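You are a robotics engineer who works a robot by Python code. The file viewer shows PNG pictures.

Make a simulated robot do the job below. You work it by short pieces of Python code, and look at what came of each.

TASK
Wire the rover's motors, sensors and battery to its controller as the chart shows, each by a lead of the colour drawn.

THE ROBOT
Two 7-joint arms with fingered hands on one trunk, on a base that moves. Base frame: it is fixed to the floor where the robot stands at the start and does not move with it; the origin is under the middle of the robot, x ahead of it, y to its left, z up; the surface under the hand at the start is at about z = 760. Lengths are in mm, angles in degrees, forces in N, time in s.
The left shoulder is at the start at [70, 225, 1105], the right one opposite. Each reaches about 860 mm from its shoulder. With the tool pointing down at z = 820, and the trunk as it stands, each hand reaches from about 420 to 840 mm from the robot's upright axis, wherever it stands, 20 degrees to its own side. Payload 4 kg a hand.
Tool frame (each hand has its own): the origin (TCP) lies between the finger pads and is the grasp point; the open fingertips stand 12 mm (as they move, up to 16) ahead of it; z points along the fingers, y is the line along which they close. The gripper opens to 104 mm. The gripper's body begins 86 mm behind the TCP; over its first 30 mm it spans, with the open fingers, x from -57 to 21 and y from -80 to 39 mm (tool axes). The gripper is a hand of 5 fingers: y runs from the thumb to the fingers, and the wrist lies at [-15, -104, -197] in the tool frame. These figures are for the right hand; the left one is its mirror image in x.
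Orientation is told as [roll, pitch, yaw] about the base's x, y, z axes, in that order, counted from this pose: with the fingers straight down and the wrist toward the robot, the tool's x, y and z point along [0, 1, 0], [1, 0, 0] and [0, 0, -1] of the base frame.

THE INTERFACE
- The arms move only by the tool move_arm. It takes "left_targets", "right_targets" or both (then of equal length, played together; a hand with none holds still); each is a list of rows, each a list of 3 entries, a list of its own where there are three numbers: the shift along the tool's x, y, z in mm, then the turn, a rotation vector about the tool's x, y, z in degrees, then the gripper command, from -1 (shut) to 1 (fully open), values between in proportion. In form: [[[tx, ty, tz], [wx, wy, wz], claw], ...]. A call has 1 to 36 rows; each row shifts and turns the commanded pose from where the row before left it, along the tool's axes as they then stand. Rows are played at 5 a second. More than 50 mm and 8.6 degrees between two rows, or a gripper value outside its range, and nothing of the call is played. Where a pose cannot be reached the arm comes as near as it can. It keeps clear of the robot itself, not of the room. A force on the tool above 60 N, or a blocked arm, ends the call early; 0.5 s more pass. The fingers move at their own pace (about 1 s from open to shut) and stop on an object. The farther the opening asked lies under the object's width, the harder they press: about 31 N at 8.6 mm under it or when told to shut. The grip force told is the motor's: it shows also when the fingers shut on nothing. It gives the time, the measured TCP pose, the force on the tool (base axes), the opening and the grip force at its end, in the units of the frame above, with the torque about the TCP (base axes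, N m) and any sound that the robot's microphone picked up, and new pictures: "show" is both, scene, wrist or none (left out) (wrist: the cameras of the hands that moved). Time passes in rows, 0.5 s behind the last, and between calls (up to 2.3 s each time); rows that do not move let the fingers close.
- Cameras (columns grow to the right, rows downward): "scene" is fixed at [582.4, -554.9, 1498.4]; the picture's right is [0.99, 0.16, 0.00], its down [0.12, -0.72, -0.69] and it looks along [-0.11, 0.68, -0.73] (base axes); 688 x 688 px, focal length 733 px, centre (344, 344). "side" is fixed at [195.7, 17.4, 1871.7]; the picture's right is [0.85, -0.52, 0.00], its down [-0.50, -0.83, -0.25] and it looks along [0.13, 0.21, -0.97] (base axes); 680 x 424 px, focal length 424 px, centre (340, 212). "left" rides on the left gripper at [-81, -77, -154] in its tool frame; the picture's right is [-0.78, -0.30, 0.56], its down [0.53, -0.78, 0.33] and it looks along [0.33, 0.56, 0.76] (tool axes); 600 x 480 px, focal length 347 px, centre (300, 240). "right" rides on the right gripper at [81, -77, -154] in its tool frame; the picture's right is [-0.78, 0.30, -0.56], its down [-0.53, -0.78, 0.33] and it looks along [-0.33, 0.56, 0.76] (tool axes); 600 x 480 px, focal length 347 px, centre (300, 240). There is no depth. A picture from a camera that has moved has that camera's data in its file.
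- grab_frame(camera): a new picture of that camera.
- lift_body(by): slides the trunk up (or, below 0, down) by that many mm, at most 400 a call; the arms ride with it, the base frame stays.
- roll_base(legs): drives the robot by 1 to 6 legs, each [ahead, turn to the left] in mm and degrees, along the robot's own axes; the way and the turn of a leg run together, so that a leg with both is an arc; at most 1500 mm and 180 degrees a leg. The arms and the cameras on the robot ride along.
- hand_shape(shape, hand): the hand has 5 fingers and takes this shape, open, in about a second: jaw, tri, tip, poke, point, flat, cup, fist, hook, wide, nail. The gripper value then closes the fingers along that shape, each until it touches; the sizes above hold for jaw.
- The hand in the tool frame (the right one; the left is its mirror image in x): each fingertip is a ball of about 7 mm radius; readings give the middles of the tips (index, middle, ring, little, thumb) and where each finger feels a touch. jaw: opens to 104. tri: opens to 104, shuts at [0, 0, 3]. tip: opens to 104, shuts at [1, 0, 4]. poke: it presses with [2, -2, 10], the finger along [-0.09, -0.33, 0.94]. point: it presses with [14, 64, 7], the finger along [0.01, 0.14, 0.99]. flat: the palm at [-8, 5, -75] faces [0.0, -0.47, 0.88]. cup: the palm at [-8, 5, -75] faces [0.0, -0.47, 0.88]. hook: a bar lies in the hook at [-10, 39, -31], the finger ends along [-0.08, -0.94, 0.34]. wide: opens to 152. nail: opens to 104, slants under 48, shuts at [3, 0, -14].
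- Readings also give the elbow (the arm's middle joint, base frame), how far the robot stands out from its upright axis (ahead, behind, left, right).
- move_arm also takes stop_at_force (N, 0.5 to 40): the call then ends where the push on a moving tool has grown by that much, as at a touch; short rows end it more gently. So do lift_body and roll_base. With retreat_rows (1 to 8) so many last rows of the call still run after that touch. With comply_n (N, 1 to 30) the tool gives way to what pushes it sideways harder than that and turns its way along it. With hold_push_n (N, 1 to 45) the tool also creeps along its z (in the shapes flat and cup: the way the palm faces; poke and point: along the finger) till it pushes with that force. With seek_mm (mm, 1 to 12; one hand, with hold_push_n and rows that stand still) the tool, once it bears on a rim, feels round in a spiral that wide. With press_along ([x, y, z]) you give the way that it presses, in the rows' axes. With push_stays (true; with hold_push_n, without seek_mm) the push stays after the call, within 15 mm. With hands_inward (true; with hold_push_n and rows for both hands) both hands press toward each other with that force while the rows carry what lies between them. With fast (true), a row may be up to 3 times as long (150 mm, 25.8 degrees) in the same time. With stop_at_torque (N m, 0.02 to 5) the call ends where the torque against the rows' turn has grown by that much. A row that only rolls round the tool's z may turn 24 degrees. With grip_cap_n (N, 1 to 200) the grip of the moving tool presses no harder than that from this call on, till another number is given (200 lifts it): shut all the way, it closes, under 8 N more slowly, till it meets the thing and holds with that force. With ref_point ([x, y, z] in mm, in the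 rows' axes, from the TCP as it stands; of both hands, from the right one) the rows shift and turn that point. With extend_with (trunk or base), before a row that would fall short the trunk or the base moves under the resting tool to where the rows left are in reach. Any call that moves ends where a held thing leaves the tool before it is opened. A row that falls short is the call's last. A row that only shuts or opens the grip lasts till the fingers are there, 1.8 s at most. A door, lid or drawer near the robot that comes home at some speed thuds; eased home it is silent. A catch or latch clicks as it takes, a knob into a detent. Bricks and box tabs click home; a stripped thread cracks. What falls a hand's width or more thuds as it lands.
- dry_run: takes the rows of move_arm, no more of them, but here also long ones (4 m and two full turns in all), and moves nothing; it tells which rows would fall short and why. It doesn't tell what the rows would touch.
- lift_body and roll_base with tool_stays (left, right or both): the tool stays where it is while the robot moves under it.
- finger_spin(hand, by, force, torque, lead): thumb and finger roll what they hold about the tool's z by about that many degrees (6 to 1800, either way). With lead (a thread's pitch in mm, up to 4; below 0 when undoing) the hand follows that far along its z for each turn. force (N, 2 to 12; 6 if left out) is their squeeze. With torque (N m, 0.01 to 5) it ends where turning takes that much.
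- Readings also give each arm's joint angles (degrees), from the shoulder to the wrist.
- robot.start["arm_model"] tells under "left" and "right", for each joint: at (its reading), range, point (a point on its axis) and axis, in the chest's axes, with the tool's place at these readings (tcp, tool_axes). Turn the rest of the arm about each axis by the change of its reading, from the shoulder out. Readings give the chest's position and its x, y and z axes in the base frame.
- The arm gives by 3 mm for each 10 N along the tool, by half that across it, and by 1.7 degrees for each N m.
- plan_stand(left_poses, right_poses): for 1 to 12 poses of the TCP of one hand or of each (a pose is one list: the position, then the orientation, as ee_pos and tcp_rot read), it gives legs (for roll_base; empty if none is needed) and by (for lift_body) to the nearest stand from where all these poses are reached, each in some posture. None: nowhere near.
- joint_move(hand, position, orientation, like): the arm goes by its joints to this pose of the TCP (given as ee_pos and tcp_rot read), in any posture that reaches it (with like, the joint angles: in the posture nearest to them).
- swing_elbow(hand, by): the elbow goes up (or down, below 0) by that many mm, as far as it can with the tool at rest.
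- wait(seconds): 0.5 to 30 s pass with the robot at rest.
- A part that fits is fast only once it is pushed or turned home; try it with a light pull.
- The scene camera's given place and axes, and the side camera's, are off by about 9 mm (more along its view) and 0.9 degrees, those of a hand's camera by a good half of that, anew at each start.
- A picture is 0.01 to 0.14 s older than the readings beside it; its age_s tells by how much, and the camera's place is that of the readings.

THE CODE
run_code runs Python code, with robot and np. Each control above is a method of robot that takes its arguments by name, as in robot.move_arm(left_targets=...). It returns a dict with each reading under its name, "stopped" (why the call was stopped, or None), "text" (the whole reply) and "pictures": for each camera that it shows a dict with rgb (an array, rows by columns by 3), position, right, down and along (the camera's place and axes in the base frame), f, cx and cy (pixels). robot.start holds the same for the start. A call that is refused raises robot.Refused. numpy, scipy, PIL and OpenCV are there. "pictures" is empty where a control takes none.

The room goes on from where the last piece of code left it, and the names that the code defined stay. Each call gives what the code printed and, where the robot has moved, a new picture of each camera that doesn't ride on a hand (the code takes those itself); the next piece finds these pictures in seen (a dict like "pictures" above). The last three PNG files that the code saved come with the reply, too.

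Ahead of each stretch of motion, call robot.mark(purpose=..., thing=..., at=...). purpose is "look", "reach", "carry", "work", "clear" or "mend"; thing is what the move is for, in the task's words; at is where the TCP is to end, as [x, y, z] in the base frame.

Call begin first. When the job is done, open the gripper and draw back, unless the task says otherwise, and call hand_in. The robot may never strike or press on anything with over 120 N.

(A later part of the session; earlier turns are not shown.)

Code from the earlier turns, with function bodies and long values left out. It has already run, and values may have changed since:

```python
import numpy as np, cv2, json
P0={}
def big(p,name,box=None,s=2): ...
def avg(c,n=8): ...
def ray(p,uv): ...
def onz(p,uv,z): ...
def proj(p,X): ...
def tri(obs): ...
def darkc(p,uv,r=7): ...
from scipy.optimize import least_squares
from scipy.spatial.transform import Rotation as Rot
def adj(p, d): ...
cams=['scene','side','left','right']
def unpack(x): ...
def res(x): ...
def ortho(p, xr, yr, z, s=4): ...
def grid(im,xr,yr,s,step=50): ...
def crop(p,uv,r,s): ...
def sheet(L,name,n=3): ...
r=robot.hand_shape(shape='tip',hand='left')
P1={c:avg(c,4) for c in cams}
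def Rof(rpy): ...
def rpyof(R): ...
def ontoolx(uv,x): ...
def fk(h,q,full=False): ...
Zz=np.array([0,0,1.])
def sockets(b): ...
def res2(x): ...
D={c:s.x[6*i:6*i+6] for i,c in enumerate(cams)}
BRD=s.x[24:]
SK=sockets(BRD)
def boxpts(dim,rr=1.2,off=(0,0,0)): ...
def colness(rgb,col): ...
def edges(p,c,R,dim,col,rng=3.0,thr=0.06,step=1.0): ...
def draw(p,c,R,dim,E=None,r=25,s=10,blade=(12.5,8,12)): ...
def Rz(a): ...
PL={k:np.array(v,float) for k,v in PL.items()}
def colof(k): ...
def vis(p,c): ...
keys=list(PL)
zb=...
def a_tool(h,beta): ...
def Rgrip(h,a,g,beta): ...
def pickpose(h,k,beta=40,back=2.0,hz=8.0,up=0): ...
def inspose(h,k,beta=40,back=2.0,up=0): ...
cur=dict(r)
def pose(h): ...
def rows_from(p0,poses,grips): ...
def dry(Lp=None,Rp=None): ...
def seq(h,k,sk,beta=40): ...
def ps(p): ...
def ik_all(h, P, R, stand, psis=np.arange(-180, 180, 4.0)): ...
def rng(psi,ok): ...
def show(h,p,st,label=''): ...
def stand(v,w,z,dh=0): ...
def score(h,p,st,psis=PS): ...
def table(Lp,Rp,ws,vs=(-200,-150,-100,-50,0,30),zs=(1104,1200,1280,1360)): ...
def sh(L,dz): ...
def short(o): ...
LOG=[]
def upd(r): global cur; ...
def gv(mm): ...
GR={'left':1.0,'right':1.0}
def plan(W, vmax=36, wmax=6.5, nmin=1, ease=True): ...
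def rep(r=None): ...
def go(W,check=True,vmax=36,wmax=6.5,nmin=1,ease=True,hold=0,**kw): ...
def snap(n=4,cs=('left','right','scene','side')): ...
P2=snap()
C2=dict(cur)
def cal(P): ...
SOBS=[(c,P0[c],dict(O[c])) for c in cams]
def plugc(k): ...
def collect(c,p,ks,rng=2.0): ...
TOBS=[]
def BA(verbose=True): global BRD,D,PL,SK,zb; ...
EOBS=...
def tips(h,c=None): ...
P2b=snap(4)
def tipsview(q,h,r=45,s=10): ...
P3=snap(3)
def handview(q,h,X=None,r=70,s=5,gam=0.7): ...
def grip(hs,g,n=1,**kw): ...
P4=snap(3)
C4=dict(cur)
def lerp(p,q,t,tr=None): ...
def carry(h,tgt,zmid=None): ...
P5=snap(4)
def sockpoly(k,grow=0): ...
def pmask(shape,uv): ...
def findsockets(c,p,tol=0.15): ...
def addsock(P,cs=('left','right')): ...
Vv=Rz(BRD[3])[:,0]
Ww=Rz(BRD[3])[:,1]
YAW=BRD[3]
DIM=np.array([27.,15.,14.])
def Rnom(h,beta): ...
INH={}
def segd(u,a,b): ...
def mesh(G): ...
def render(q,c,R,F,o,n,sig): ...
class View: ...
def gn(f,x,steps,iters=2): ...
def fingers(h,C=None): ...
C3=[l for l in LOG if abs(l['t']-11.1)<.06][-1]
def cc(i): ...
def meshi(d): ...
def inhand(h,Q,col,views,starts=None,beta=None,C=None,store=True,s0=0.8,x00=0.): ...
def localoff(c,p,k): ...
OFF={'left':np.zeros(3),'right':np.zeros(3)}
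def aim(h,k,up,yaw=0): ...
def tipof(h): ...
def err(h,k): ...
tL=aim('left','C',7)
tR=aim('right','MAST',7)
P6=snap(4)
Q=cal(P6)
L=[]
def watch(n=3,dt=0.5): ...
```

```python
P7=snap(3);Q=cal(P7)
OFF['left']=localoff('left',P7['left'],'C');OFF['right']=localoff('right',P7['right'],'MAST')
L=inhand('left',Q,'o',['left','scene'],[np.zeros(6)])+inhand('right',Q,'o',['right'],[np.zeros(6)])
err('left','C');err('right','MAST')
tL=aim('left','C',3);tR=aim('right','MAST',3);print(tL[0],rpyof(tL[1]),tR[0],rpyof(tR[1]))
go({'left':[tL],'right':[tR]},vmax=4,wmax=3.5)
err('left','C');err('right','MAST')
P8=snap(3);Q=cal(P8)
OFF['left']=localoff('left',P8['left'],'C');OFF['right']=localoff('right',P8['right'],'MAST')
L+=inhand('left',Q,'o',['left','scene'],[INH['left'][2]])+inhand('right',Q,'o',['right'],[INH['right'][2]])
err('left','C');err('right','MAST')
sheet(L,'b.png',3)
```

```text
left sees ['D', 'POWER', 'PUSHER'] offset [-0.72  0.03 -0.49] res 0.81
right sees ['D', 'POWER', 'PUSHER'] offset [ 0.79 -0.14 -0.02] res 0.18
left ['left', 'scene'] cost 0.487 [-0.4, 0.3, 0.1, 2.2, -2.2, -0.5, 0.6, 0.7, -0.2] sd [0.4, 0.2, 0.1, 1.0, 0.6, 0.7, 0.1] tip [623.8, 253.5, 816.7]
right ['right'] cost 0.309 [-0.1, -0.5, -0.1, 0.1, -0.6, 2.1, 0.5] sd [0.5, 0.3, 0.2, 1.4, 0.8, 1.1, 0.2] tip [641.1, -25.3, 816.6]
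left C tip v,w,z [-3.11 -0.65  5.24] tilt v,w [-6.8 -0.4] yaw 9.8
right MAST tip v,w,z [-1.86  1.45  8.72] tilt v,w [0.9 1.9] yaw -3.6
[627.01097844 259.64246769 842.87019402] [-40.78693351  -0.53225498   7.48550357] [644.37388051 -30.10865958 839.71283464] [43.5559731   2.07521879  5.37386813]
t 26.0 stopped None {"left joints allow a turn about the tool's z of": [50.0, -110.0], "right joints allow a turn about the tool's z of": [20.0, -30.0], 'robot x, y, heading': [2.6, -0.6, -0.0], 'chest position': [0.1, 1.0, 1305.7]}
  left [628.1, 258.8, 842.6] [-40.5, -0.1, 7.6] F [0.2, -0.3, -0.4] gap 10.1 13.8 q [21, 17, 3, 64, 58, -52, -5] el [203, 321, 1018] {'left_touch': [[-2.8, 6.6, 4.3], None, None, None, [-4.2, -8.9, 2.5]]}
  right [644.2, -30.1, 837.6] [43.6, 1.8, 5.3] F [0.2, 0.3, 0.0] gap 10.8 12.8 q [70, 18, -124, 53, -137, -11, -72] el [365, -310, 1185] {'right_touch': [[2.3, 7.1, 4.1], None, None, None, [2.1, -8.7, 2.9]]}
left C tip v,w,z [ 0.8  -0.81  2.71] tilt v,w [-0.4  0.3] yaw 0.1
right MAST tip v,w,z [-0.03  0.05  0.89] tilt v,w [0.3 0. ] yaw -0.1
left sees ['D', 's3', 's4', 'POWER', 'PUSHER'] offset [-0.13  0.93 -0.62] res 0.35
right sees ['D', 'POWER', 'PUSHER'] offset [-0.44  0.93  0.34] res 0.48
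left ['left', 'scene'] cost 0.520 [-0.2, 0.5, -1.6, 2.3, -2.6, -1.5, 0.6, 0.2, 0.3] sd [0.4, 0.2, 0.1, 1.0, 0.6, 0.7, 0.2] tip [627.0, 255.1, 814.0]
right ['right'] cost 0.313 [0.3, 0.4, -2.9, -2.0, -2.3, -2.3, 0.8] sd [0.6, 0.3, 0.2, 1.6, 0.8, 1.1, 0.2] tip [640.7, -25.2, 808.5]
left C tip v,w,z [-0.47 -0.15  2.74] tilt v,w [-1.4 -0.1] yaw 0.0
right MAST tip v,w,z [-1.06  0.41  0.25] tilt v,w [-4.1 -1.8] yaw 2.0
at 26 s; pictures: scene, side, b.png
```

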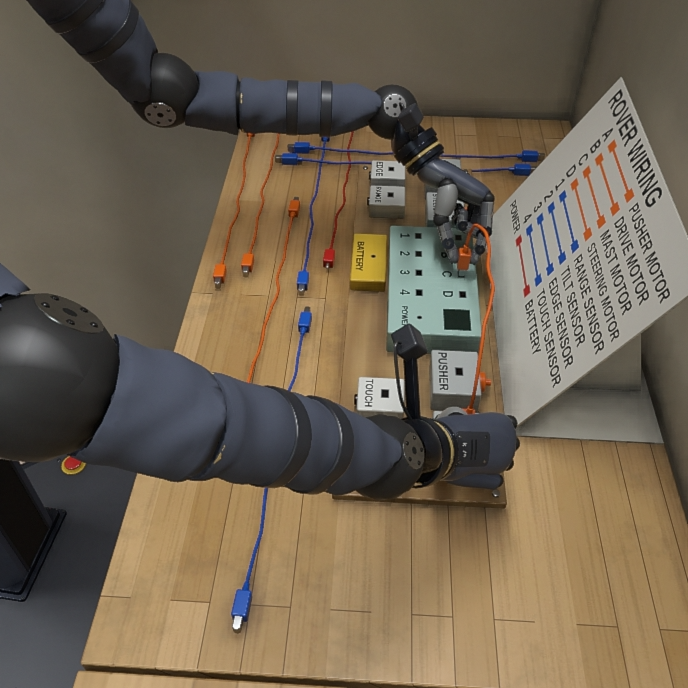

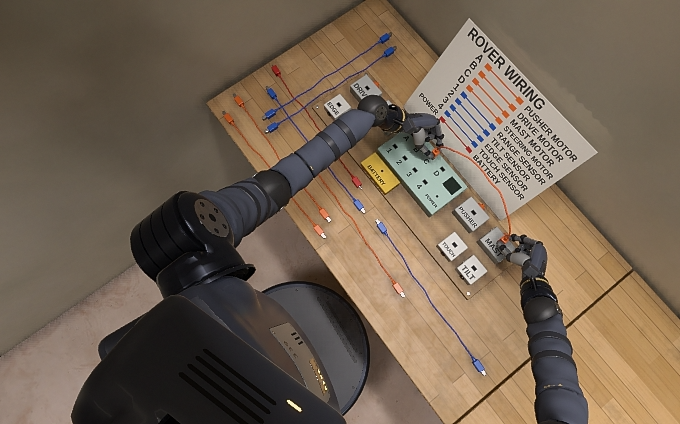

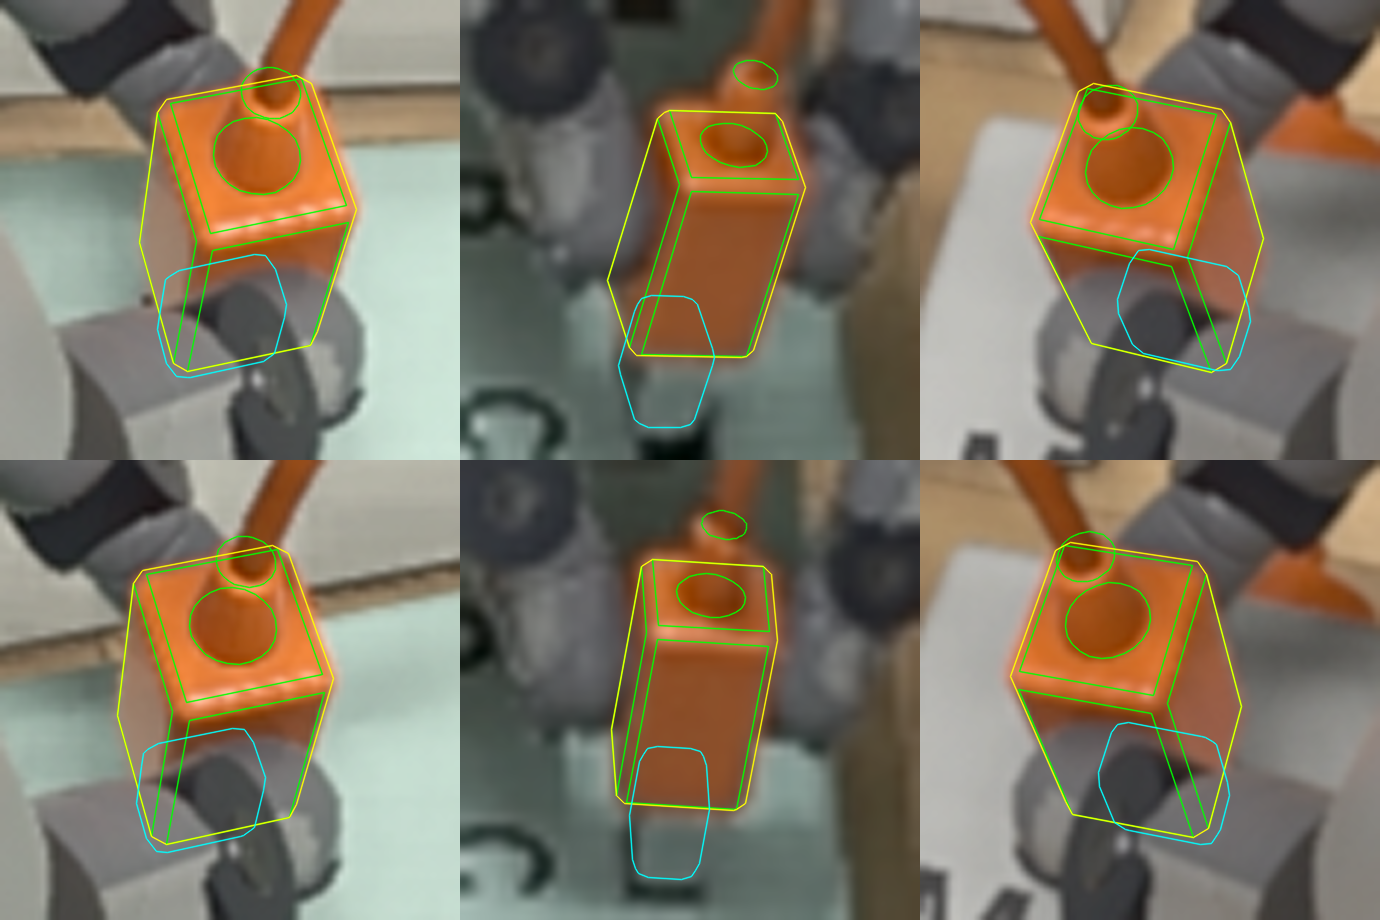

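```python
def Cat(t): return [l for l in LOG if abs(l['t']-t)<.06][-1]
MT={}
for h in('left','right'):
    A=[]
    for nm,P,C in[('P0',P0,robot.start),('P1',P1,r),('P2',P2,C2),('P2b',P2b,Cat(9.1)),('P3',P3,C3),('P4',P4,C4),('P5',P5,Cat(16.5)),('P6',P6,Cat(18.5)),('P7',P7,Cat(24.6)),('P8',P8,cur)]:
        Pt,Rt=np.array(C[h+'_ee_pos']),Rof(C[h+'_tcp_rot']);p=P[h]
        B=Rt.T@np.stack([p['right'],p['down'],p['along']],1);A.append((Rt.T@(p['position']-Pt),B))
        print(h,nm,A[-1][0].round(1),B[:,2].round(4),B[:,0].round(4))
    MT[h]=(np.mean([a[0] for a in A],0),Rot.from_matrix([a[1] for a in A]).mean().as_matrix())
for i in range(3): print(robot.grab_frame(camera='right')['pictures']['right']['position'])
```

```text
left P0 [ -81.3  -77.7 -154.2] [0.3331 0.5558 0.7617] [-0.7765 -0.2966  0.556 ]
left P1 [ -81.4  -77.7 -154.2] [0.3334 0.5559 0.7615] [-0.7765 -0.2962  0.5562]
left P2 [ -82.6  -78.7 -154. ] [0.3353 0.5567 0.76  ] [-0.7756 -0.2949  0.5582]
left P2b [ -82.7  -78.8 -154. ] [0.3353 0.5572 0.7596] [-0.7761 -0.2936  0.5581]
left P3 [ -82.3  -78.  -154. ] [0.3348 0.5572 0.7598] [-0.7748 -0.2963  0.5586]
left P4 [ -82.3  -77.4 -154.2] [0.3349 0.5546 0.7617] [-0.7763 -0.2959  0.5567]
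left P5 [ -81.5  -77.  -153.2] [0.3345 0.5559 0.761 ] [-0.7765 -0.2949  0.5567]
left P6 [ -81.8  -78.4 -152.3] [0.335  0.5572 0.7598] [-0.7756 -0.2948  0.5581]
left P7 [ -82.1  -78.5 -152.1] [0.3351 0.5572 0.7597] [-0.7753 -0.295   0.5583]
left P8 [ -80.4  -78.  -153.5] [0.3346 0.5547 0.7618] [-0.7768 -0.2952  0.5562]
right P0 [  82.8  -75.7 -155. ] [-0.3331  0.555   0.7623] [-0.777   0.2965 -0.5554]
right P1 [  82.8  -75.7 -155. ] [-0.333   0.555   0.7623] [-0.7769  0.2965 -0.5553]
right P2 [  80.6  -76.7 -154. ] [-0.3339  0.5543  0.7624] [-0.7774  0.2956 -0.5554]
right P2b [  80.4  -76.9 -154. ] [-0.3328  0.5553  0.7621] [-0.7772  0.2963 -0.5552]
right P3 [  81.5  -75.1 -153.3] [-0.3348  0.5556  0.7611] [-0.7764  0.295  -0.5568]
right P4 [  81.4  -75.3 -153.2] [-0.3341  0.5567  0.7607] [-0.7763  0.2953 -0.557 ]
right P5 [  81.1  -78.4 -154.2] [-0.3325  0.5581  0.7604] [-0.7742  0.2988 -0.5579]
right P6 [  80.   -76.7 -154.3] [-0.3353  0.5557  0.7607] [-0.7756  0.2954 -0.5577]
right P7 [  80.   -76.7 -154.5] [-0.3353  0.5558  0.7607] [-0.7757  0.2954 -0.5578]
right P8 [  83.1  -77.2 -155.8] [-0.3343  0.5534  0.763 ] [-0.7765  0.2971 -0.5556]
[ 577.1  -83.8 1010.1]
[ 577.1  -83.8 1010.1]
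[ 577.1  -83.8 1010.1]
at 26 s; pictures: none, as the robot has not moved
```

```python
MT['left']=(np.array([-81.4,-77.2,-153.9]),MT['left'][1]);MT['right']=(np.array([81.4,-77.2,-153.9]),MT['right'][1])
def picpose(h,p):
    B=np.stack([p['right'],p['down'],p['along']],1);Rt=Rot.from_matrix(B@MT[h][1].T).as_matrix();return p['position']-Rt@MT[h][0],Rt
def sync(P):
    for h in('left','right'):
        if h in P:
            Pt,Rt=picpose(h,P[h]);cur[h+'_ee_pos']=Pt.round(2).tolist();cur[h+'_tcp_rot']=rpyof(Rt).round(2).tolist()
Cb=Cat(9.1);T2=[]
for j,(h,p,X_,uv,sg) in enumerate(TOBS):
    Pt,Rt=picpose(h,p);T2.append((h,p,Pt+Rt@np.array(Cb[h+'_fingertips'][0 if j%2==0 else 4]),uv,sg))
TOBS=T2
import inspect
def BA(verbose=True):
    global D,BRD,SK,zb,PL,Vv,Ww,YAW
    pics=[]
    for o in SOBS+EOBS:
        if o[0] in('left','right') and not any(o[1] is q for q in pics): pics.append(o[1])
    pid={id(p):i for i,p in enumerate(pics)}
    ks=[k for k in keys if any(e[2]==k for e in EOBS)];n1=29+3*len(ks)
    def f(x):
        Dd={c:x[6*i:6*i+6] for i,c in enumerate(cams)};X=sockets(x[24:28]);r=[];cache={}
        def cam(c,p):
            if id(p) not in cache:
                q=adj(p,Dd[c])
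                if id(p) in pid: q=adj(q,x[n1+6*pid[id(p)]:n1+6*pid[id(p)]+6])
                cache[id(p)]=q
            return cache[id(p)]
        for c,p,ob in SOBS:
            r.append((proj(cam(c,p),np.array([X[k] for k in ob]))-np.array(list(ob.values()))).ravel()/0.12)
        for c,p,k,m,u,n in EOBS:
            pl=x[29+3*ks.index(k):32+3*ks.index(k)]
            r.append(((proj(cam(c,p),np.r_[pl[:2],x[28]+DIM[2]/2]+(m*DIM)@Rz(pl[2]).T)-u)*n).sum(1)/0.8)
        for c,p,X_,uv,sg in TOBS: r.append((proj(adj(p,Dd[c]),X_)-uv)/sg)
        for c in cams: r.append(Dd[c]/np.array([5,5,8,.55,.55,.55])/(1 if c in('scene','side') else 0.55))
        r.append((x[n1:].reshape(-1,6)/np.array([.7,.7,.7,.08,.08,.08])).ravel())
        r.append((x[29:n1]-x0[29:n1])*0.02)
        return np.concatenate(r)
    x0=np.r_[np.concatenate([D[c] for c in cams]),BRD,zb,np.concatenate([PL[k] for k in ks]),np.zeros(6*len(pics))]
    s=least_squares(f,x0,loss='soft_l1',f_scale=1.5,x_scale='jac',max_nfev=25);x=s.x
    D={c:x[6*i:6*i+6] for i,c in enumerate(cams)};BRD=x[24:28];SK=sockets(BRD);zb=x[28]
    for i,k in enumerate(ks):PL[k]=x[29+3*i:32+3*i]
    Vv=Rz(BRD[3])[:,0];Ww=Rz(BRD[3])[:,1];YAW=BRD[3]
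    sd=np.sqrt(np.diag(np.linalg.pinv(s.jac.T@s.jac)))
    if verbose:
        for i,c in enumerate(cams): print(c,D[c].round(2),sd[6*i:6*i+6].round(2))
        print('board',BRD.round(2),sd[24:28].round(2),'table',zb.round(2),'med',np.median(np.abs(s.fun)).round(2),'pic rms',x[n1:].reshape(-1,6).std(0).round(2))
addsock(P6);addsock(P8);BA()
def measure(jobs,col,n=3,P=None,first=False,**kw):
    # jobs: {hand:(socket,views)}
    global Q,PP
    PP=P or snap(n);sync(PP);Q=cal(PP);L=[]
    for h,(k,views) in jobs.items():
        OFF[h]=localoff(h,PP[h],k)
        L+=inhand(h,Q,col,views,[np.zeros(6) if first else INH[h][2]],**kw);err(h,k)
    sheet(L,'b.png',3)
measure({'left':('C',['left','scene']),'right':('MAST',['right'])},'o')
```

```text
left {'D': [-0.4, 1.6], 'POWER': [-0.8, 1.2], 'PUSHER': [-1.4, 1.1]}
right {'D': [0.9, -0.9], 'POWER': [1.0, -1.2], 'PUSHER': [0.6, -1.0]}
left {'D': [-1.5, 1.0], 's3': [-1.7, 0.5], 's4': [-1.8, 0.7], 'POWER': [-2.1, 0.9], 'PUSHER': [-1.9, 1.0]}
right {'D': [-2.0, -0.1], 'POWER': [-2.3, 0.1], 'PUSHER': [-1.6, -0.2]}
scene [-1.64 -3.68  2.31  0.09  0.44  0.14] [1.   0.58 0.6  0.02 0.05 0.06]
side [-6.48 -4.53  0.45  0.1   0.23  0.1 ] [2.12 2.14 0.76 0.1  0.11 0.07]
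left [-2.14  1.34 -7.95 -0.17 -0.14 -0.04] [0.34 0.41 0.65 0.08 0.06 0.07]
right [-0.12 -1.58 -0.93 -0.06  0.16  0.31] [0.37 0.38 0.63 0.07 0.07 0.07]
board [619.09 337.6  811.7    5.35] [0.52 0.35 0.49 0.07] table 761.61 med 0.31 pic rms [0.41 0.46 0.73 0.03 0.04 0.05]
left sees ['D', 's3', 's4', 'POWER', 'PUSHER'] offset [-0.18  0.42 -0.25] res 0.19
left ['left', 'scene'] cost 0.475 [-0.8, 0.7, -0.6, 2.8, -2.7, -1.5, 1.1, 0.3, -0.1] sd [0.4, 0.2, 0.1, 1.0, 0.7, 0.7, 0.2] tip [626.1, 254.2, 813.5]
left C tip v,w,z [-0.66 -0.16  2.08] tilt v,w [-1.6 -0.2] yaw -0.5
right sees ['D', 'POWER', 'PUSHER'] offset [-0.28  0.81  0.27] res 0.34
right ['right'] cost 0.288 [0.4, -0.7, -1.8, 0.5, -0.6, 2.3, 0.6] sd [0.6, 0.3, 0.2, 1.5, 0.8, 1.2, 0.2] tip [642.4, -24.9, 810.8]
right MAST tip v,w,z [0.66 1.05 2.8 ] tilt v,w [ 0.4 -0. ] yaw -0.5
at 26 s; pictures: b.png
```

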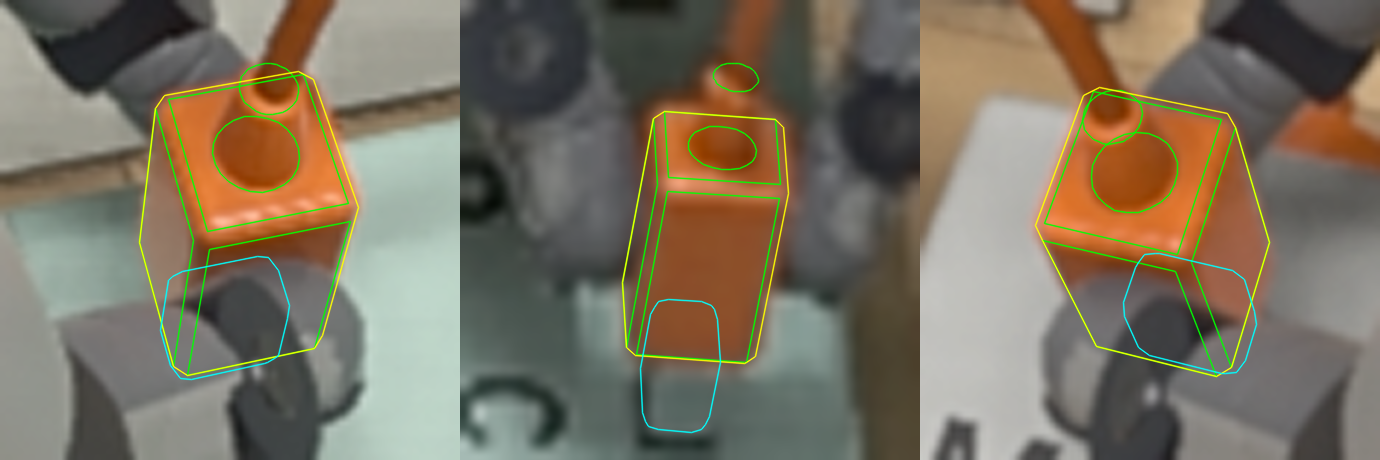

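```python
robot.mark(purpose="work",thing="orange plug into controller socket C",at=aim('left','C',-12.5)[0].round().tolist())
r=go({'left':[aim('left','C',0.8),aim('left','C',-12.5)]},vmax=1.6,wmax=1.5,ease=False,stop_at_force=7)
print(r['text'])
err('left','C')
measure({'left':('C',['left','scene'])},'o',s0=1.5)
```

```text
t 28.3 stopped stopped in row 9 (left hand): the force on the tool changed by as much as was asked; the commanded pose now lies on the row's line, as far along as the tool got {"left joints allow a turn about the tool's z of": [40.0, -120.0], 'robot x, y, heading': [2.7, -0.6, -0.0], 'chest position': [-0.4, 0.7, 1305.6], 'stopped in row 9 (left hand)': "the force on the tool changed by as much as was asked; the commanded pose now lies on the row's line, as far along as the tool got"}
  left [629.0, 258.1, 838.2] [-40.5, -2.2, 8.4] F [0.8, -0.5, 2.4] gap 8.7 31.6 q [20, 17, 4, 64, 60, -50, -8] el [199, 319, 1016] {'left_touch': [[-0.8, 8.7, 4.1], None, None, None, [-2.7, -8.3, 1.7]]}
  right [644.1, -30.3, 837.9] [43.8, 2.0, 5.3] F [-0.3, -0.6, 0.0] gap 10.8 13.0 q [70, 18, -124, 53, -137, -11, -72] el [365, -310, 1185] {'right_touch': [[1.5, 7.7, 4.8], None, None, None, [1.7, -8.8, 3.4]]}
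t: 28.3
left_ee_pos: [629.0, 258.1, 838.2]
left_tcp_rot: [-40.5, -2.2, 8.4]
left_ft_force: [0.8, -0.5, 2.4]
left_torque: [-0.05, -0.06, 0.02]
left_finger_gap: 8.7
left_finger_force: 31.6
left_shape: tip
left_fingertips: [[-0.7, 12.1, 3.6], [8.6, -1.9, -58.6], [24.7, -5.0, -66.5], [37.5, -5.3, -71.0], [-3.7, -12.0, 1.9]]
left_touch: [[-0.8, 8.7, 4.1], -, -, -, [-2.7, -8.3, 1.7]]
left_joint angles: [20.2, 16.7, 3.7, 63.6, 59.7, -49.6, -7.7]
left_elbow: [199.2, 318.9, 1016.4]
right_ee_pos: [644.1, -30.3, 837.9]
right_tcp_rot: [43.8, 2.0, 5.3]
right_ft_force: [-0.3, -0.6, 0.0]
right_torque: [-0.03, 0.0, -0.01]
right_finger_gap: 10.8
right_finger_force: 13.0
right_shape: tip
right_fingertips: [[1.9, 11.7, 3.8], [-7.9, -1.7, -59.4], [-24.9, -4.6, -64.8], [-36.4, -6.0, -71.3], [2.1, -14.3, 2.6]]
right_touch: [[1.5, 7.7, 4.8], -, -, -, [1.7, -8.8, 3.4]]
right_joint angles: [69.7, 17.6, -124.1, 52.6, -136.6, -10.8, -72.5]
right_elbow: [364.6, -310.3, 1184.9]
left joints allow a turn about the tool's z of: [40.0, -120.0]
trunk travel left (down, up): [-801.0, 139.0]
robot x, y, heading: [2.7, -0.6, -0.0]
stands out: [695.0, 270.0, 445.0, 389.0]
chest position: [-0.4, 0.7, 1305.6]
chest axes: [[1.0, 0.0, 0.0], [0.0, 1.0, 0.0002], [0.0, -0.0002, 1.0]]
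stopped in row 9 (left hand): the force on the tool changed by as much as was asked; the commanded pose now lies on the row's line, as far along as the tool got
left C tip v,w,z [ 2.46 -1.14 -1.28] tilt v,w [ 0.6 -0.1] yaw 0.3
left sees ['D', 's2', 's3', 's4', 'POWER', 'PUSHER'] offset [-1.05  0.33 -0.59] res 0.7
left ['left', 'scene'] cost 0.507 [-0.9, 2.1, -0.9, -3.1, -6.6, -8.3, 1.1, 1.2, -0.3] sd [0.4, 0.2, 0.2, 1.0, 0.7, 0.8, 0.2] tip [626.0, 253.7, 809.1]
left C tip v,w,z [ 0.03 -0.63 -2.07] tilt v,w [-5.7 -4.7] yaw 6.1
at 29 s; pictures: scene, side, b.png
```

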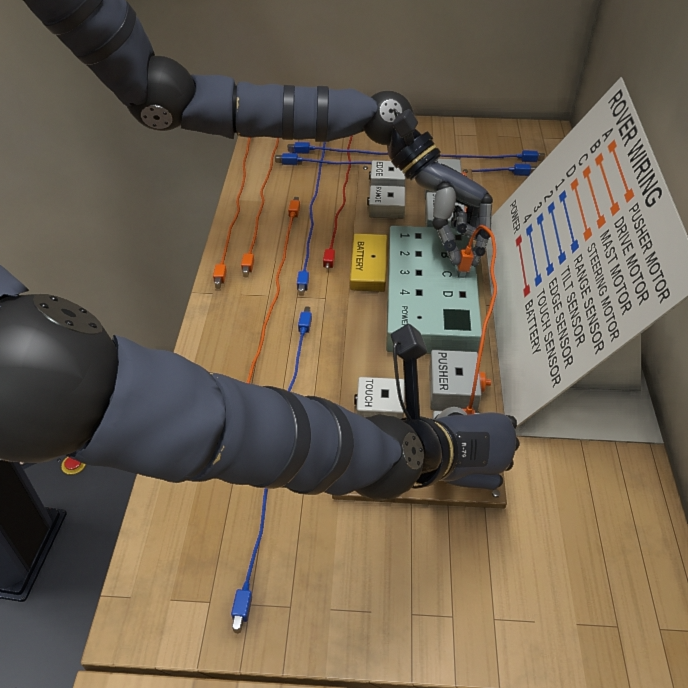

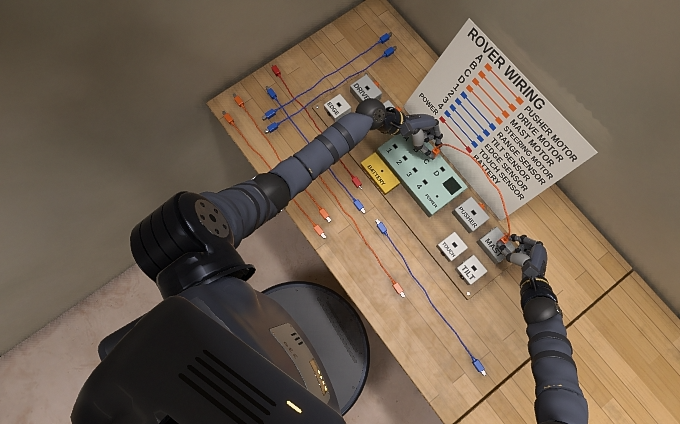

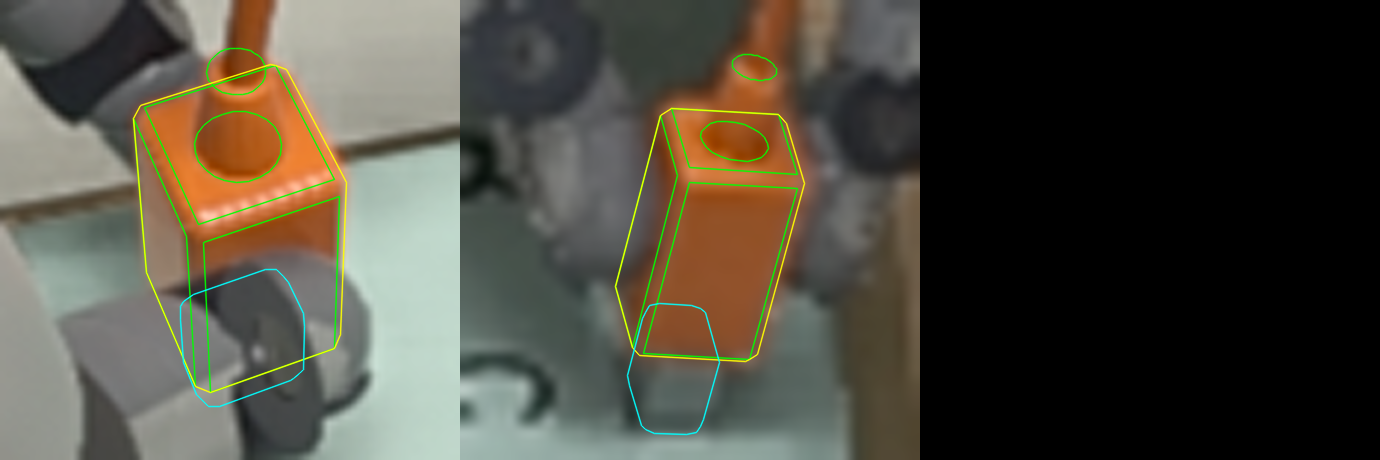

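```python
r=grip(['left'],-1.0,n=2,grip_cap_n=14)
print(cur['left_fingertips'],cur['left_torque'])
measure({'left':('C',['left','scene'])},'o',s0=1.5)
sheet([handview(Q['scene'],'left',SK['C']+Zz*12,r=28,s=14),handview(Q['right'],'left',SK['C']+Zz*12,r=49,s=8),handview(Q['side'],'left',SK['C']+Zz*12,r=20,s=19.6)],'a.png',2)
```

```text
t 29.5 stopped None {"left joints allow a turn about the tool's z of": [40.0, -120.0], 'robot x, y, heading': [2.6, -0.6, -0.0], 'chest position': [-0.4, 0.6, 1305.7]}
  left [628.6, 257.6, 838.4] [-40.5, -2.2, 8.4] F [1.7, -0.1, 3.2] gap 9.6 15.7 q [20, 17, 4, 64, 60, -50, -8] el [196, 319, 1017] {'left_mean force': [0.76, -0.54, 3.0], 'left_touch': [[-0.6, 7.5, 4.1], None, None, None, [-2.3, -9.2, 2.7]]}
  right [643.9, -30.5, 837.9] [43.8, 2.0, 5.3] F [-0.2, 0.5, 0.4] gap 10.7 12.9 q [70, 18, -124, 53, -137, -11, -72] el [365, -310, 1185] {'right_mean force': [-0.27, 0.18, -0.1], 'right_touch': [[2.0, 7.6, 4.1], None, None, None, [1.3, -9.0, 3.2]]}
[[-0.6, 11.3, 3.9], [8.6, -1.9, -58.6], [24.7, -5.0, -66.5], [37.5, -5.3, -71.0], [-1.9, -12.5, 2.2]] [-0.04, 0.0, 0.01]
left sees ['D', 's2', 's3', 's4', 'POWER', 'PUSHER'] offset [-0.85  0.48 -0.52] res 0.59
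left ['left', 'scene'] cost 0.573 [-1.7, 1.8, -0.9, -2.3, -6.5, -6.9, 0.6, 0.5, -0.1] sd [0.4, 0.2, 0.1, 1.0, 0.7, 0.8, 0.2] tip [625.6, 254.0, 809.1]
left C tip v,w,z [-0.47 -0.36 -2.07] tilt v,w [-4.4 -4.5] yaw 5.3
at 29 s; pictures: scene, side, b.png, a.png
```

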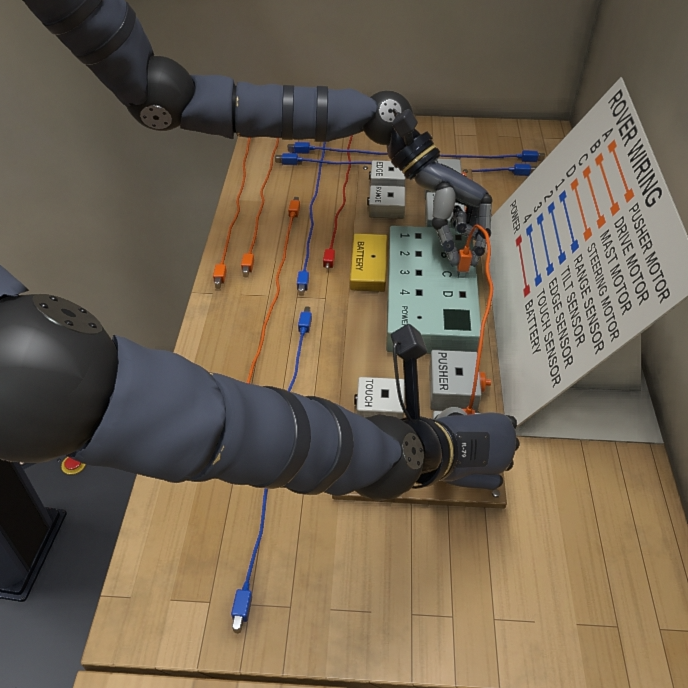

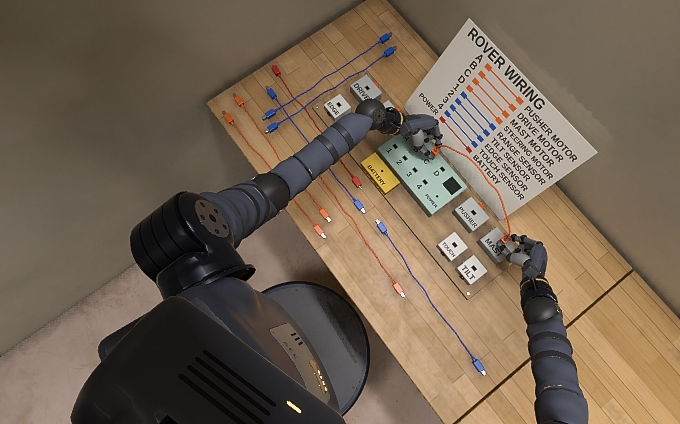

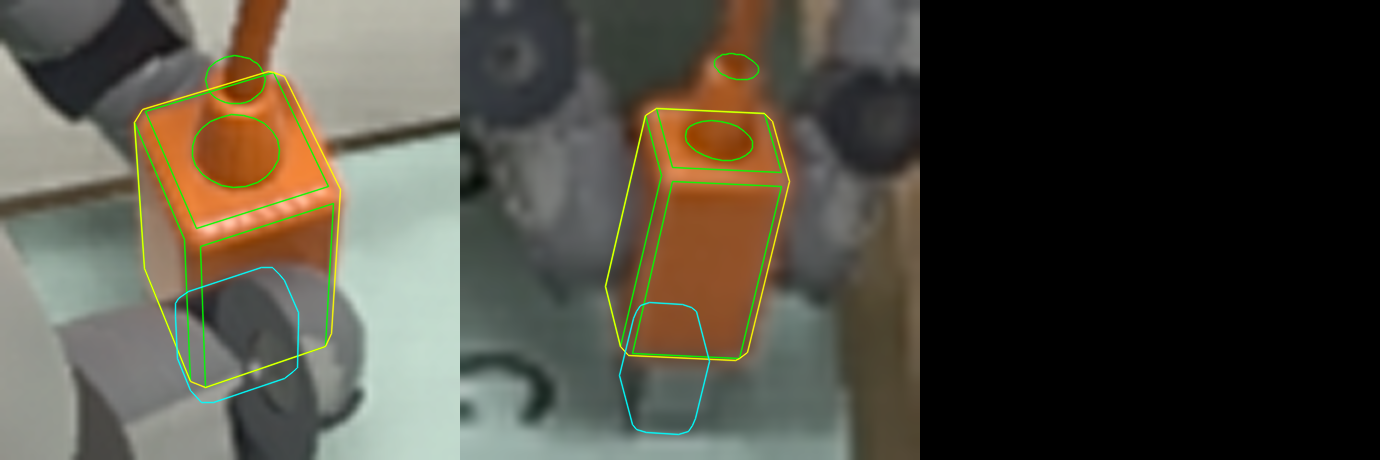

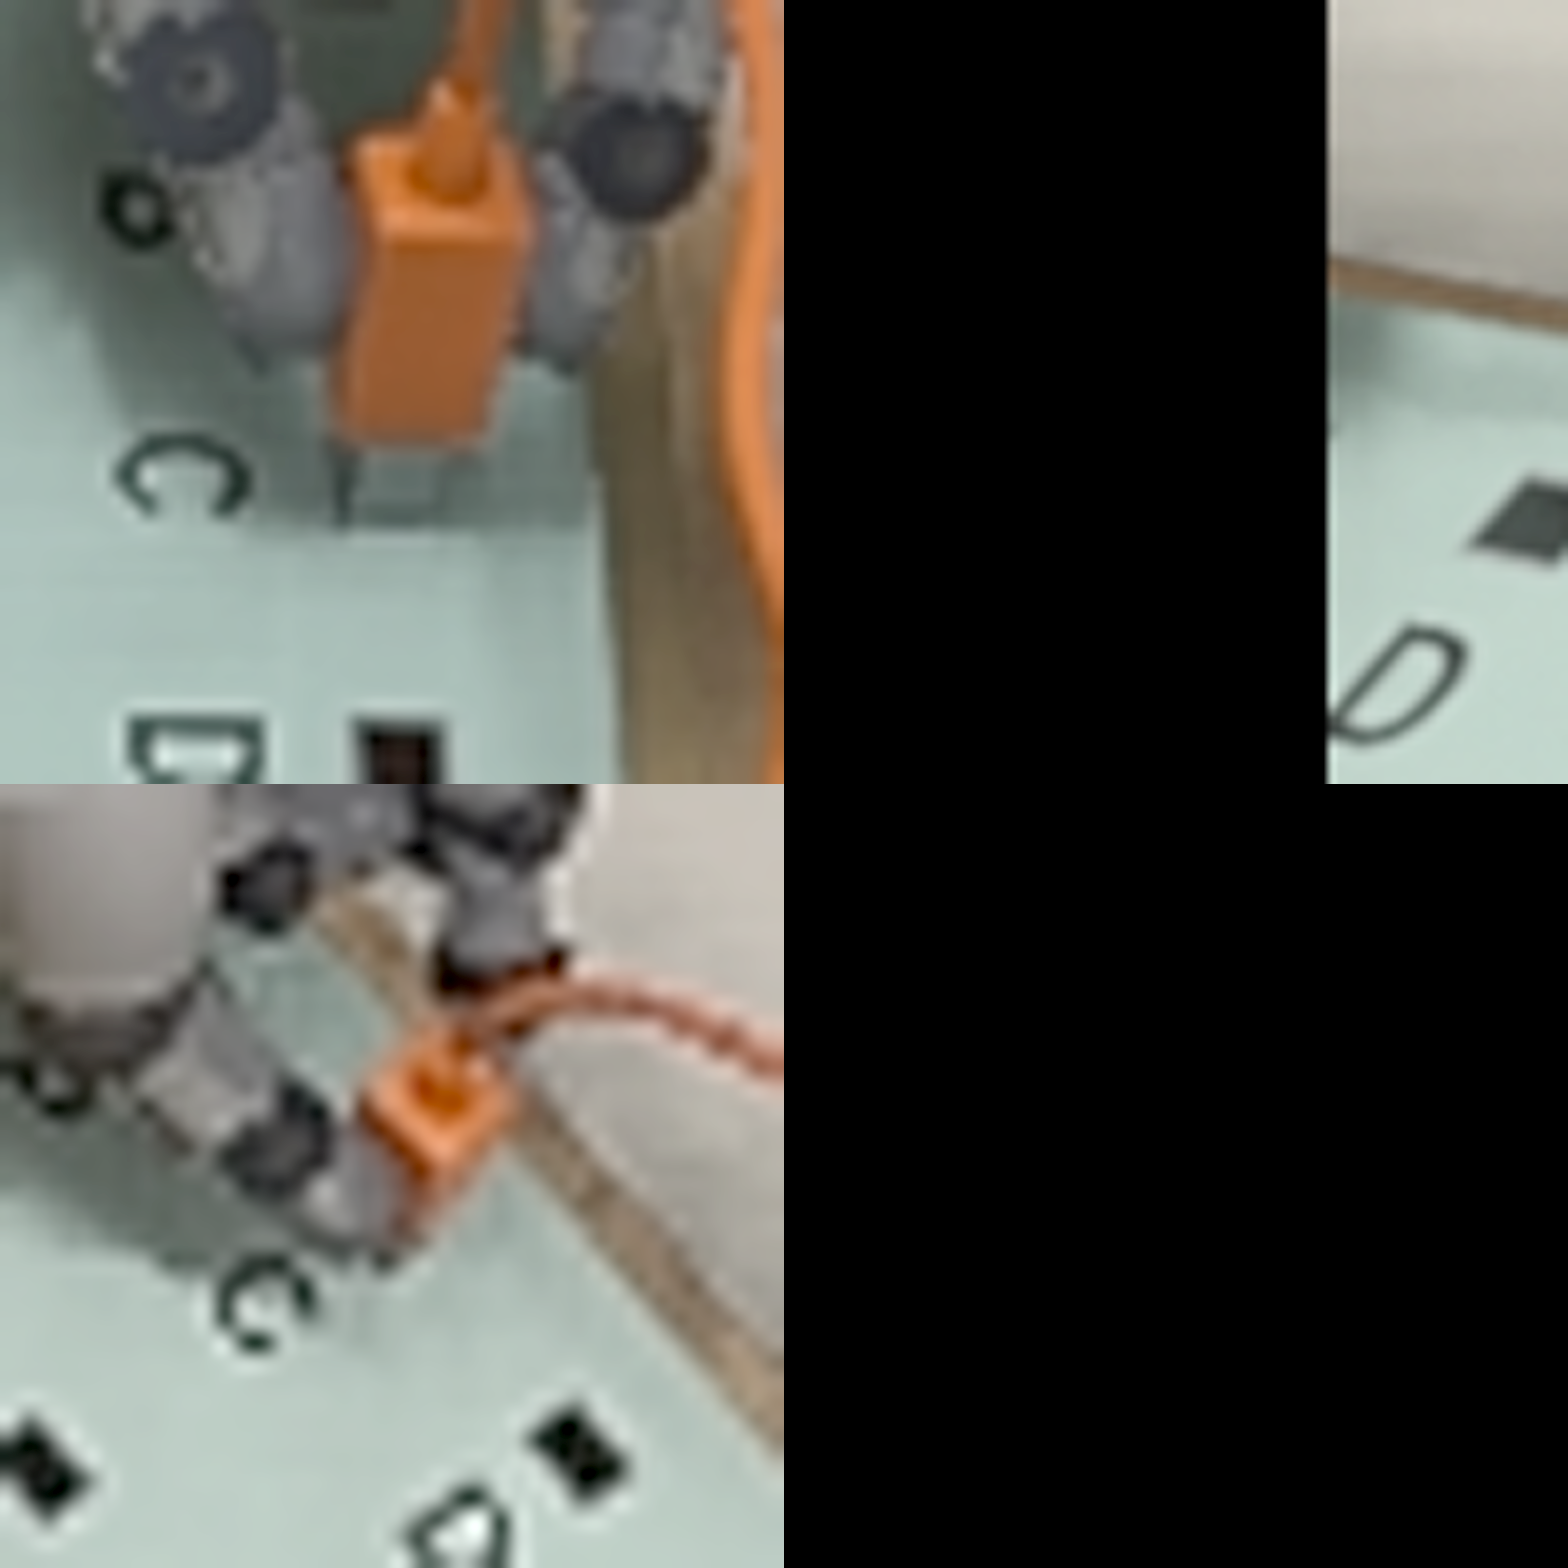

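```python
t=aim('left','C',-2.1);t=(t[0]-0.9*Vv,t[1])
go({'left':[t]},vmax=1.6,wmax=3,ease=False,stop_at_force=6)
err('left','C')
def push(h,F,seek=None,n=3,**kw):
    d=(pose(h)[1].T@(-Zz)).tolist()
    if seek: kw['seek_mm']=seek
    r=upd(robot.move_arm(**{h+'_targets':[[[0,0,0],[0,0,0],GR[h]]]*n},hold_push_n=F,press_along=d,**kw));rep(r);return r
r=push('left',13,seek=2.5)
err('left','C');print(cur['left_fingertips'])
measure({'left':('C',['left','scene'])},'o',s0=2)
```

```text
t 30.6 stopped None {"left joints allow a turn about the tool's z of": [40.0, -120.0], 'robot x, y, heading': [2.6, -0.6, -0.0], 'chest position': [-0.4, 0.7, 1305.7]}
  left [626.5, 256.2, 837.9] [-36.3, -6.5, 2.4] F [-0.5, -1.0, 0.2] gap 10.4 11.4 q [20, 17, 2, 64, 62, -50, -16] el [197, 322, 1020] {'left_touch': [[-3.1, 7.0, 4.4], None, None, None, [-0.4, -8.7, 3.2]]}
  right [643.9, -30.4, 838.0] [43.8, 2.0, 5.3] F [-0.4, -0.2, 0.4] gap 10.7 13.4 q [70, 18, -124, 53, -137, -11, -72] el [365, -310, 1185] {'right_touch': [[2.2, 6.3, 4.6], None, None, None, [0.8, -8.7, 3.4]]}
left C tip v,w,z [ 0.53 -1.74 -1.16] tilt v,w [-0.2  0. ] yaw -0.2
t 36.3 stopped stopped in row 3 (left hand): it sank and bears again, or is held from two sides; the commanded pose is now the measured one {"left joints allow a turn about the tool's z of": [30.0, -120.0], 'the left tool went since the first touch': [1.4, 0.8, -9.8], 'robot x, y, heading': [2.6, -0.6, -0.0], 'chest position': [0.4, 0.2, 1305.1], 'heard': 'snap', 'stopped in row 3 (left hand)': 'it sank and bears again, or is held from two sides; the commanded pose is now the measured one'}
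  left [627.9, 258.1, 827.7] [-37.3, -5.9, 1.7] F [-1.3, -0.5, 3.2] gap 11.0 14.1 q [22, 17, 3, 59, 65, -50, -20] el [208, 323, 1021] {'left_mean force': [-0.49, -0.1, 6.07], 'left_touch': [[-3.6, 7.4, 4.3], None, None, None, [-2.8, -8.9, 3.0]]}
  right [643.2, -29.6, 840.2] [43.8, 2.0, 5.3] F [0.4, 0.0, 0.2] gap 10.7 13.1 q [70, 18, -124, 53, -137, -11, -72] el [365, -310, 1185] {'right_mean force': [-0.13, -0.1, -0.17], 'right_touch': [[-0.1, 7.2, 3.6], None, None, None, [1.6, -8.5, 2.4]]}
left C tip v,w,z [  1.73  -0.44 -11.3 ] tilt v,w [-0.9 -0.9] yaw -1.0
[[-4.2, 11.2, 3.5], [8.6, -1.9, -58.6], [24.7, -5.0, -66.5], [37.5, -5.3, -71.0], [-2.6, -13.7, 1.3]]
left sees ['D', 's2', 's3', 's4', 'POWER', 'PUSHER'] offset [-1.08  0.04 -0.09] res 0.36
left ['left', 'scene'] cost 0.548 [-0.9, 1.8, -0.9, -0.5, -6.3, -7.6, 0.7, 0.4, 0.3] sd [0.3, 0.2, 0.1, 0.8, 0.7, 0.7, 0.2] tip [624.7, 253.6, 799.3]
left C tip v,w,z [ -1.12  -0.28 -12.27] tilt v,w [-1.7 -0.6] yaw -2.8
at 36 s; pictures: scene, side, b.png
```

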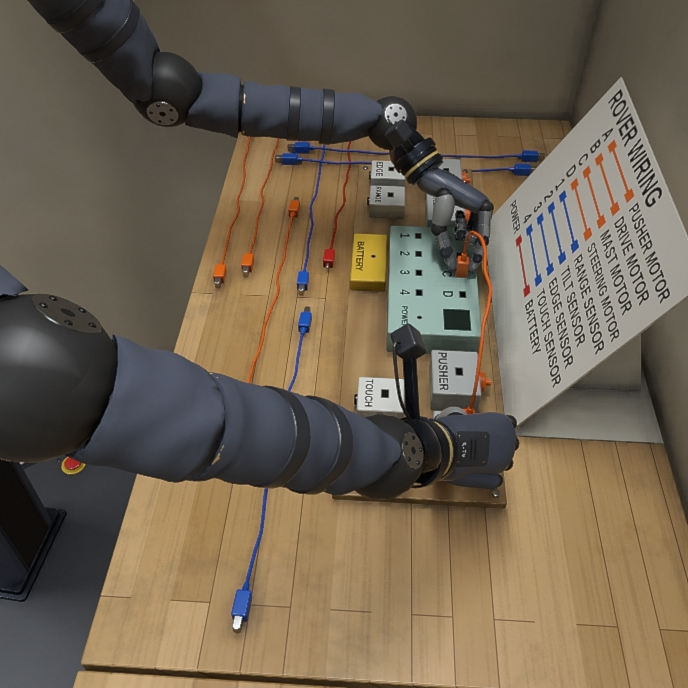

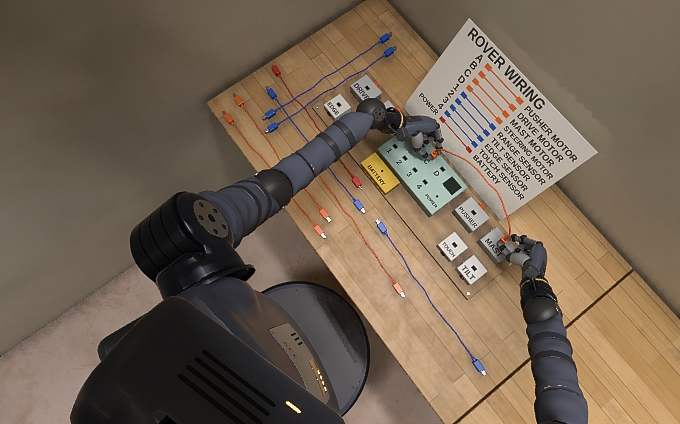

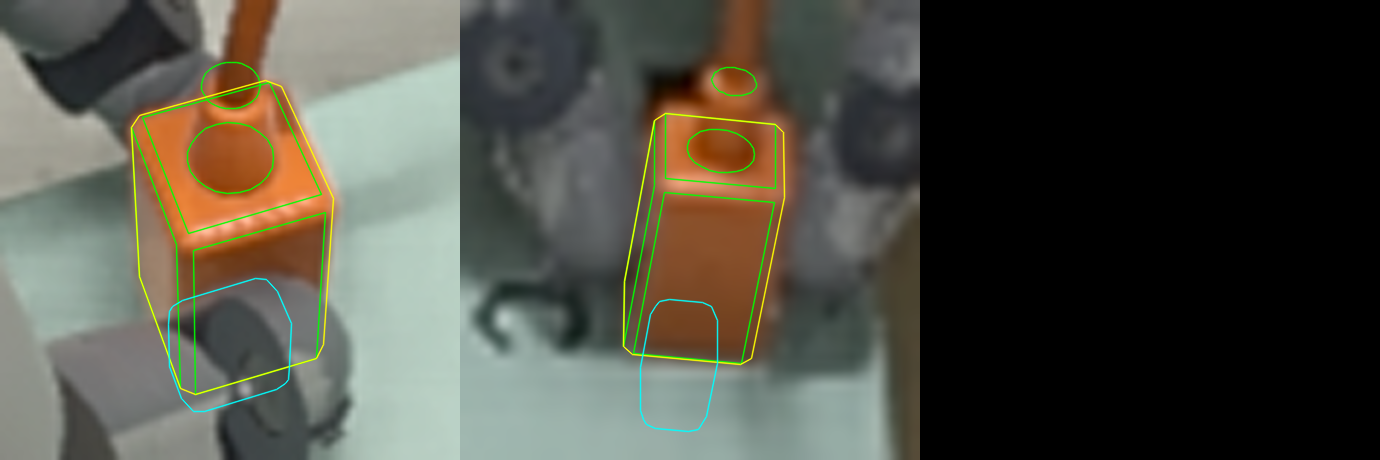

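```python
measure({'right':('MAST',['right'])},'o',P=PP)
robot.mark(purpose="work",thing="orange plug into the mast motor",at=aim('right','MAST',-12.5)[0].round().tolist())
t=aim('right','MAST',0);t=(t[0]-0.4*Vv,t[1])
go({'right':[t]},vmax=1.6,wmax=3,ease=False,stop_at_force=4)
r=push('right',13,seek=2.5)
measure({'right':('MAST',['right'])},'o',s0=1.5)
```

```text
right sees ['D', 'POWER', 'PUSHER'] offset [-0.01 -0.36 -0.28] res 0.61
right ['right'] cost 0.292 [-0.3, 0.1, -1.8, -2.1, -2.2, -0.1, 0.7] sd [0.6, 0.3, 0.2, 1.3, 0.8, 1.3, 0.2] tip [640.7, -27.1, 809.0]
right MAST tip v,w,z [-1.41  0.2   1.55] tilt v,w [-2.  -1.6] yaw 2.0
t 37.2 stopped None {"right joints allow a turn about the tool's z of": [90.0, -30.0], 'robot x, y, heading': [2.6, -0.6, -0.0], 'chest position': [0.6, 0.3, 1305.2]}
  left [628.2, 258.3, 827.7] [-37.3, -5.9, 1.7] F [0.2, 0.1, 4.2] gap 10.6 13.9 q [22, 17, 3, 59, 65, -50, -20] el [208, 326, 1021] {'left_touch': [[-3.5, 7.8, 3.2], None, None, None, [-3.0, -8.9, 3.2]]}
  right [643.9, -29.9, 838.2] [45.4, -0.1, 3.2] F [-0.1, 0.0, 0.9] gap 10.7 12.4 q [65, 20, -114, 54, -137, -8, -80] el [353, -319, 1168] {'right_touch': [[1.6, 6.8, 3.8], None, None, None, [1.1, -9.5, 2.7]]}
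t 42.2 stopped stopped in row 3 (right hand): it sank and bears again, or is held from two sides; the commanded pose is now the measured one {"right joints allow a turn about the tool's z of": [30.0, -30.0], 'the right tool went since the first touch': [0.1, 0.7, -6.8], 'robot x, y, heading': [2.6, -0.6, -0.0], 'chest position': [-0.0, 0.1, 1305.0], 'heard': 'snap', 'stopped in row 3 (right hand)': 'it sank and bears again, or is held from two sides; the commanded pose is now the measured one'}
  left [627.9, 258.3, 827.7] [-37.2, -5.9, 1.8] F [-1.1, 0.1, 3.0] gap 10.4 13.7 q [22, 17, 2, 59, 65, -50, -20] el [208, 326, 1021] {'left_mean force': [0.21, -0.05, 3.14], 'left_touch': [[-4.0, 7.3, 4.0], None, None, None, [-3.3, -8.5, 3.3]]}
  right [644.9, -30.8, 826.4] [46.7, -0.4, 3.8] F [-1.6, -0.6, 3.7] gap 12.7 12.8 q [64, 18, -116, 49, -137, -13, -78] el [352, -309, 1154] {'right_mean force': [0.28, -0.17, 6.11], 'right_touch': [[1.0, 7.1, 2.3], None, None, None, [1.3, -9.1, 2.9]]}
right sees ['PUSHER'] offset [ 0.6  -0.08  0.03] res 0.11
right ['right'] cost 0.312 [0.1, 0.2, -1.4, -1.7, -3.0, -1.4, 0.6] sd [0.7, 0.3, 0.2, 1.3, 0.9, 1.2, 0.1] tip [642.4, -26.6, 796.8]
right MAST tip v,w,z [ -0.28   0.35 -10.98] tilt v,w [-0.8  0.6] yaw 0.2
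at 42 s; pictures: scene, side, b.png
```

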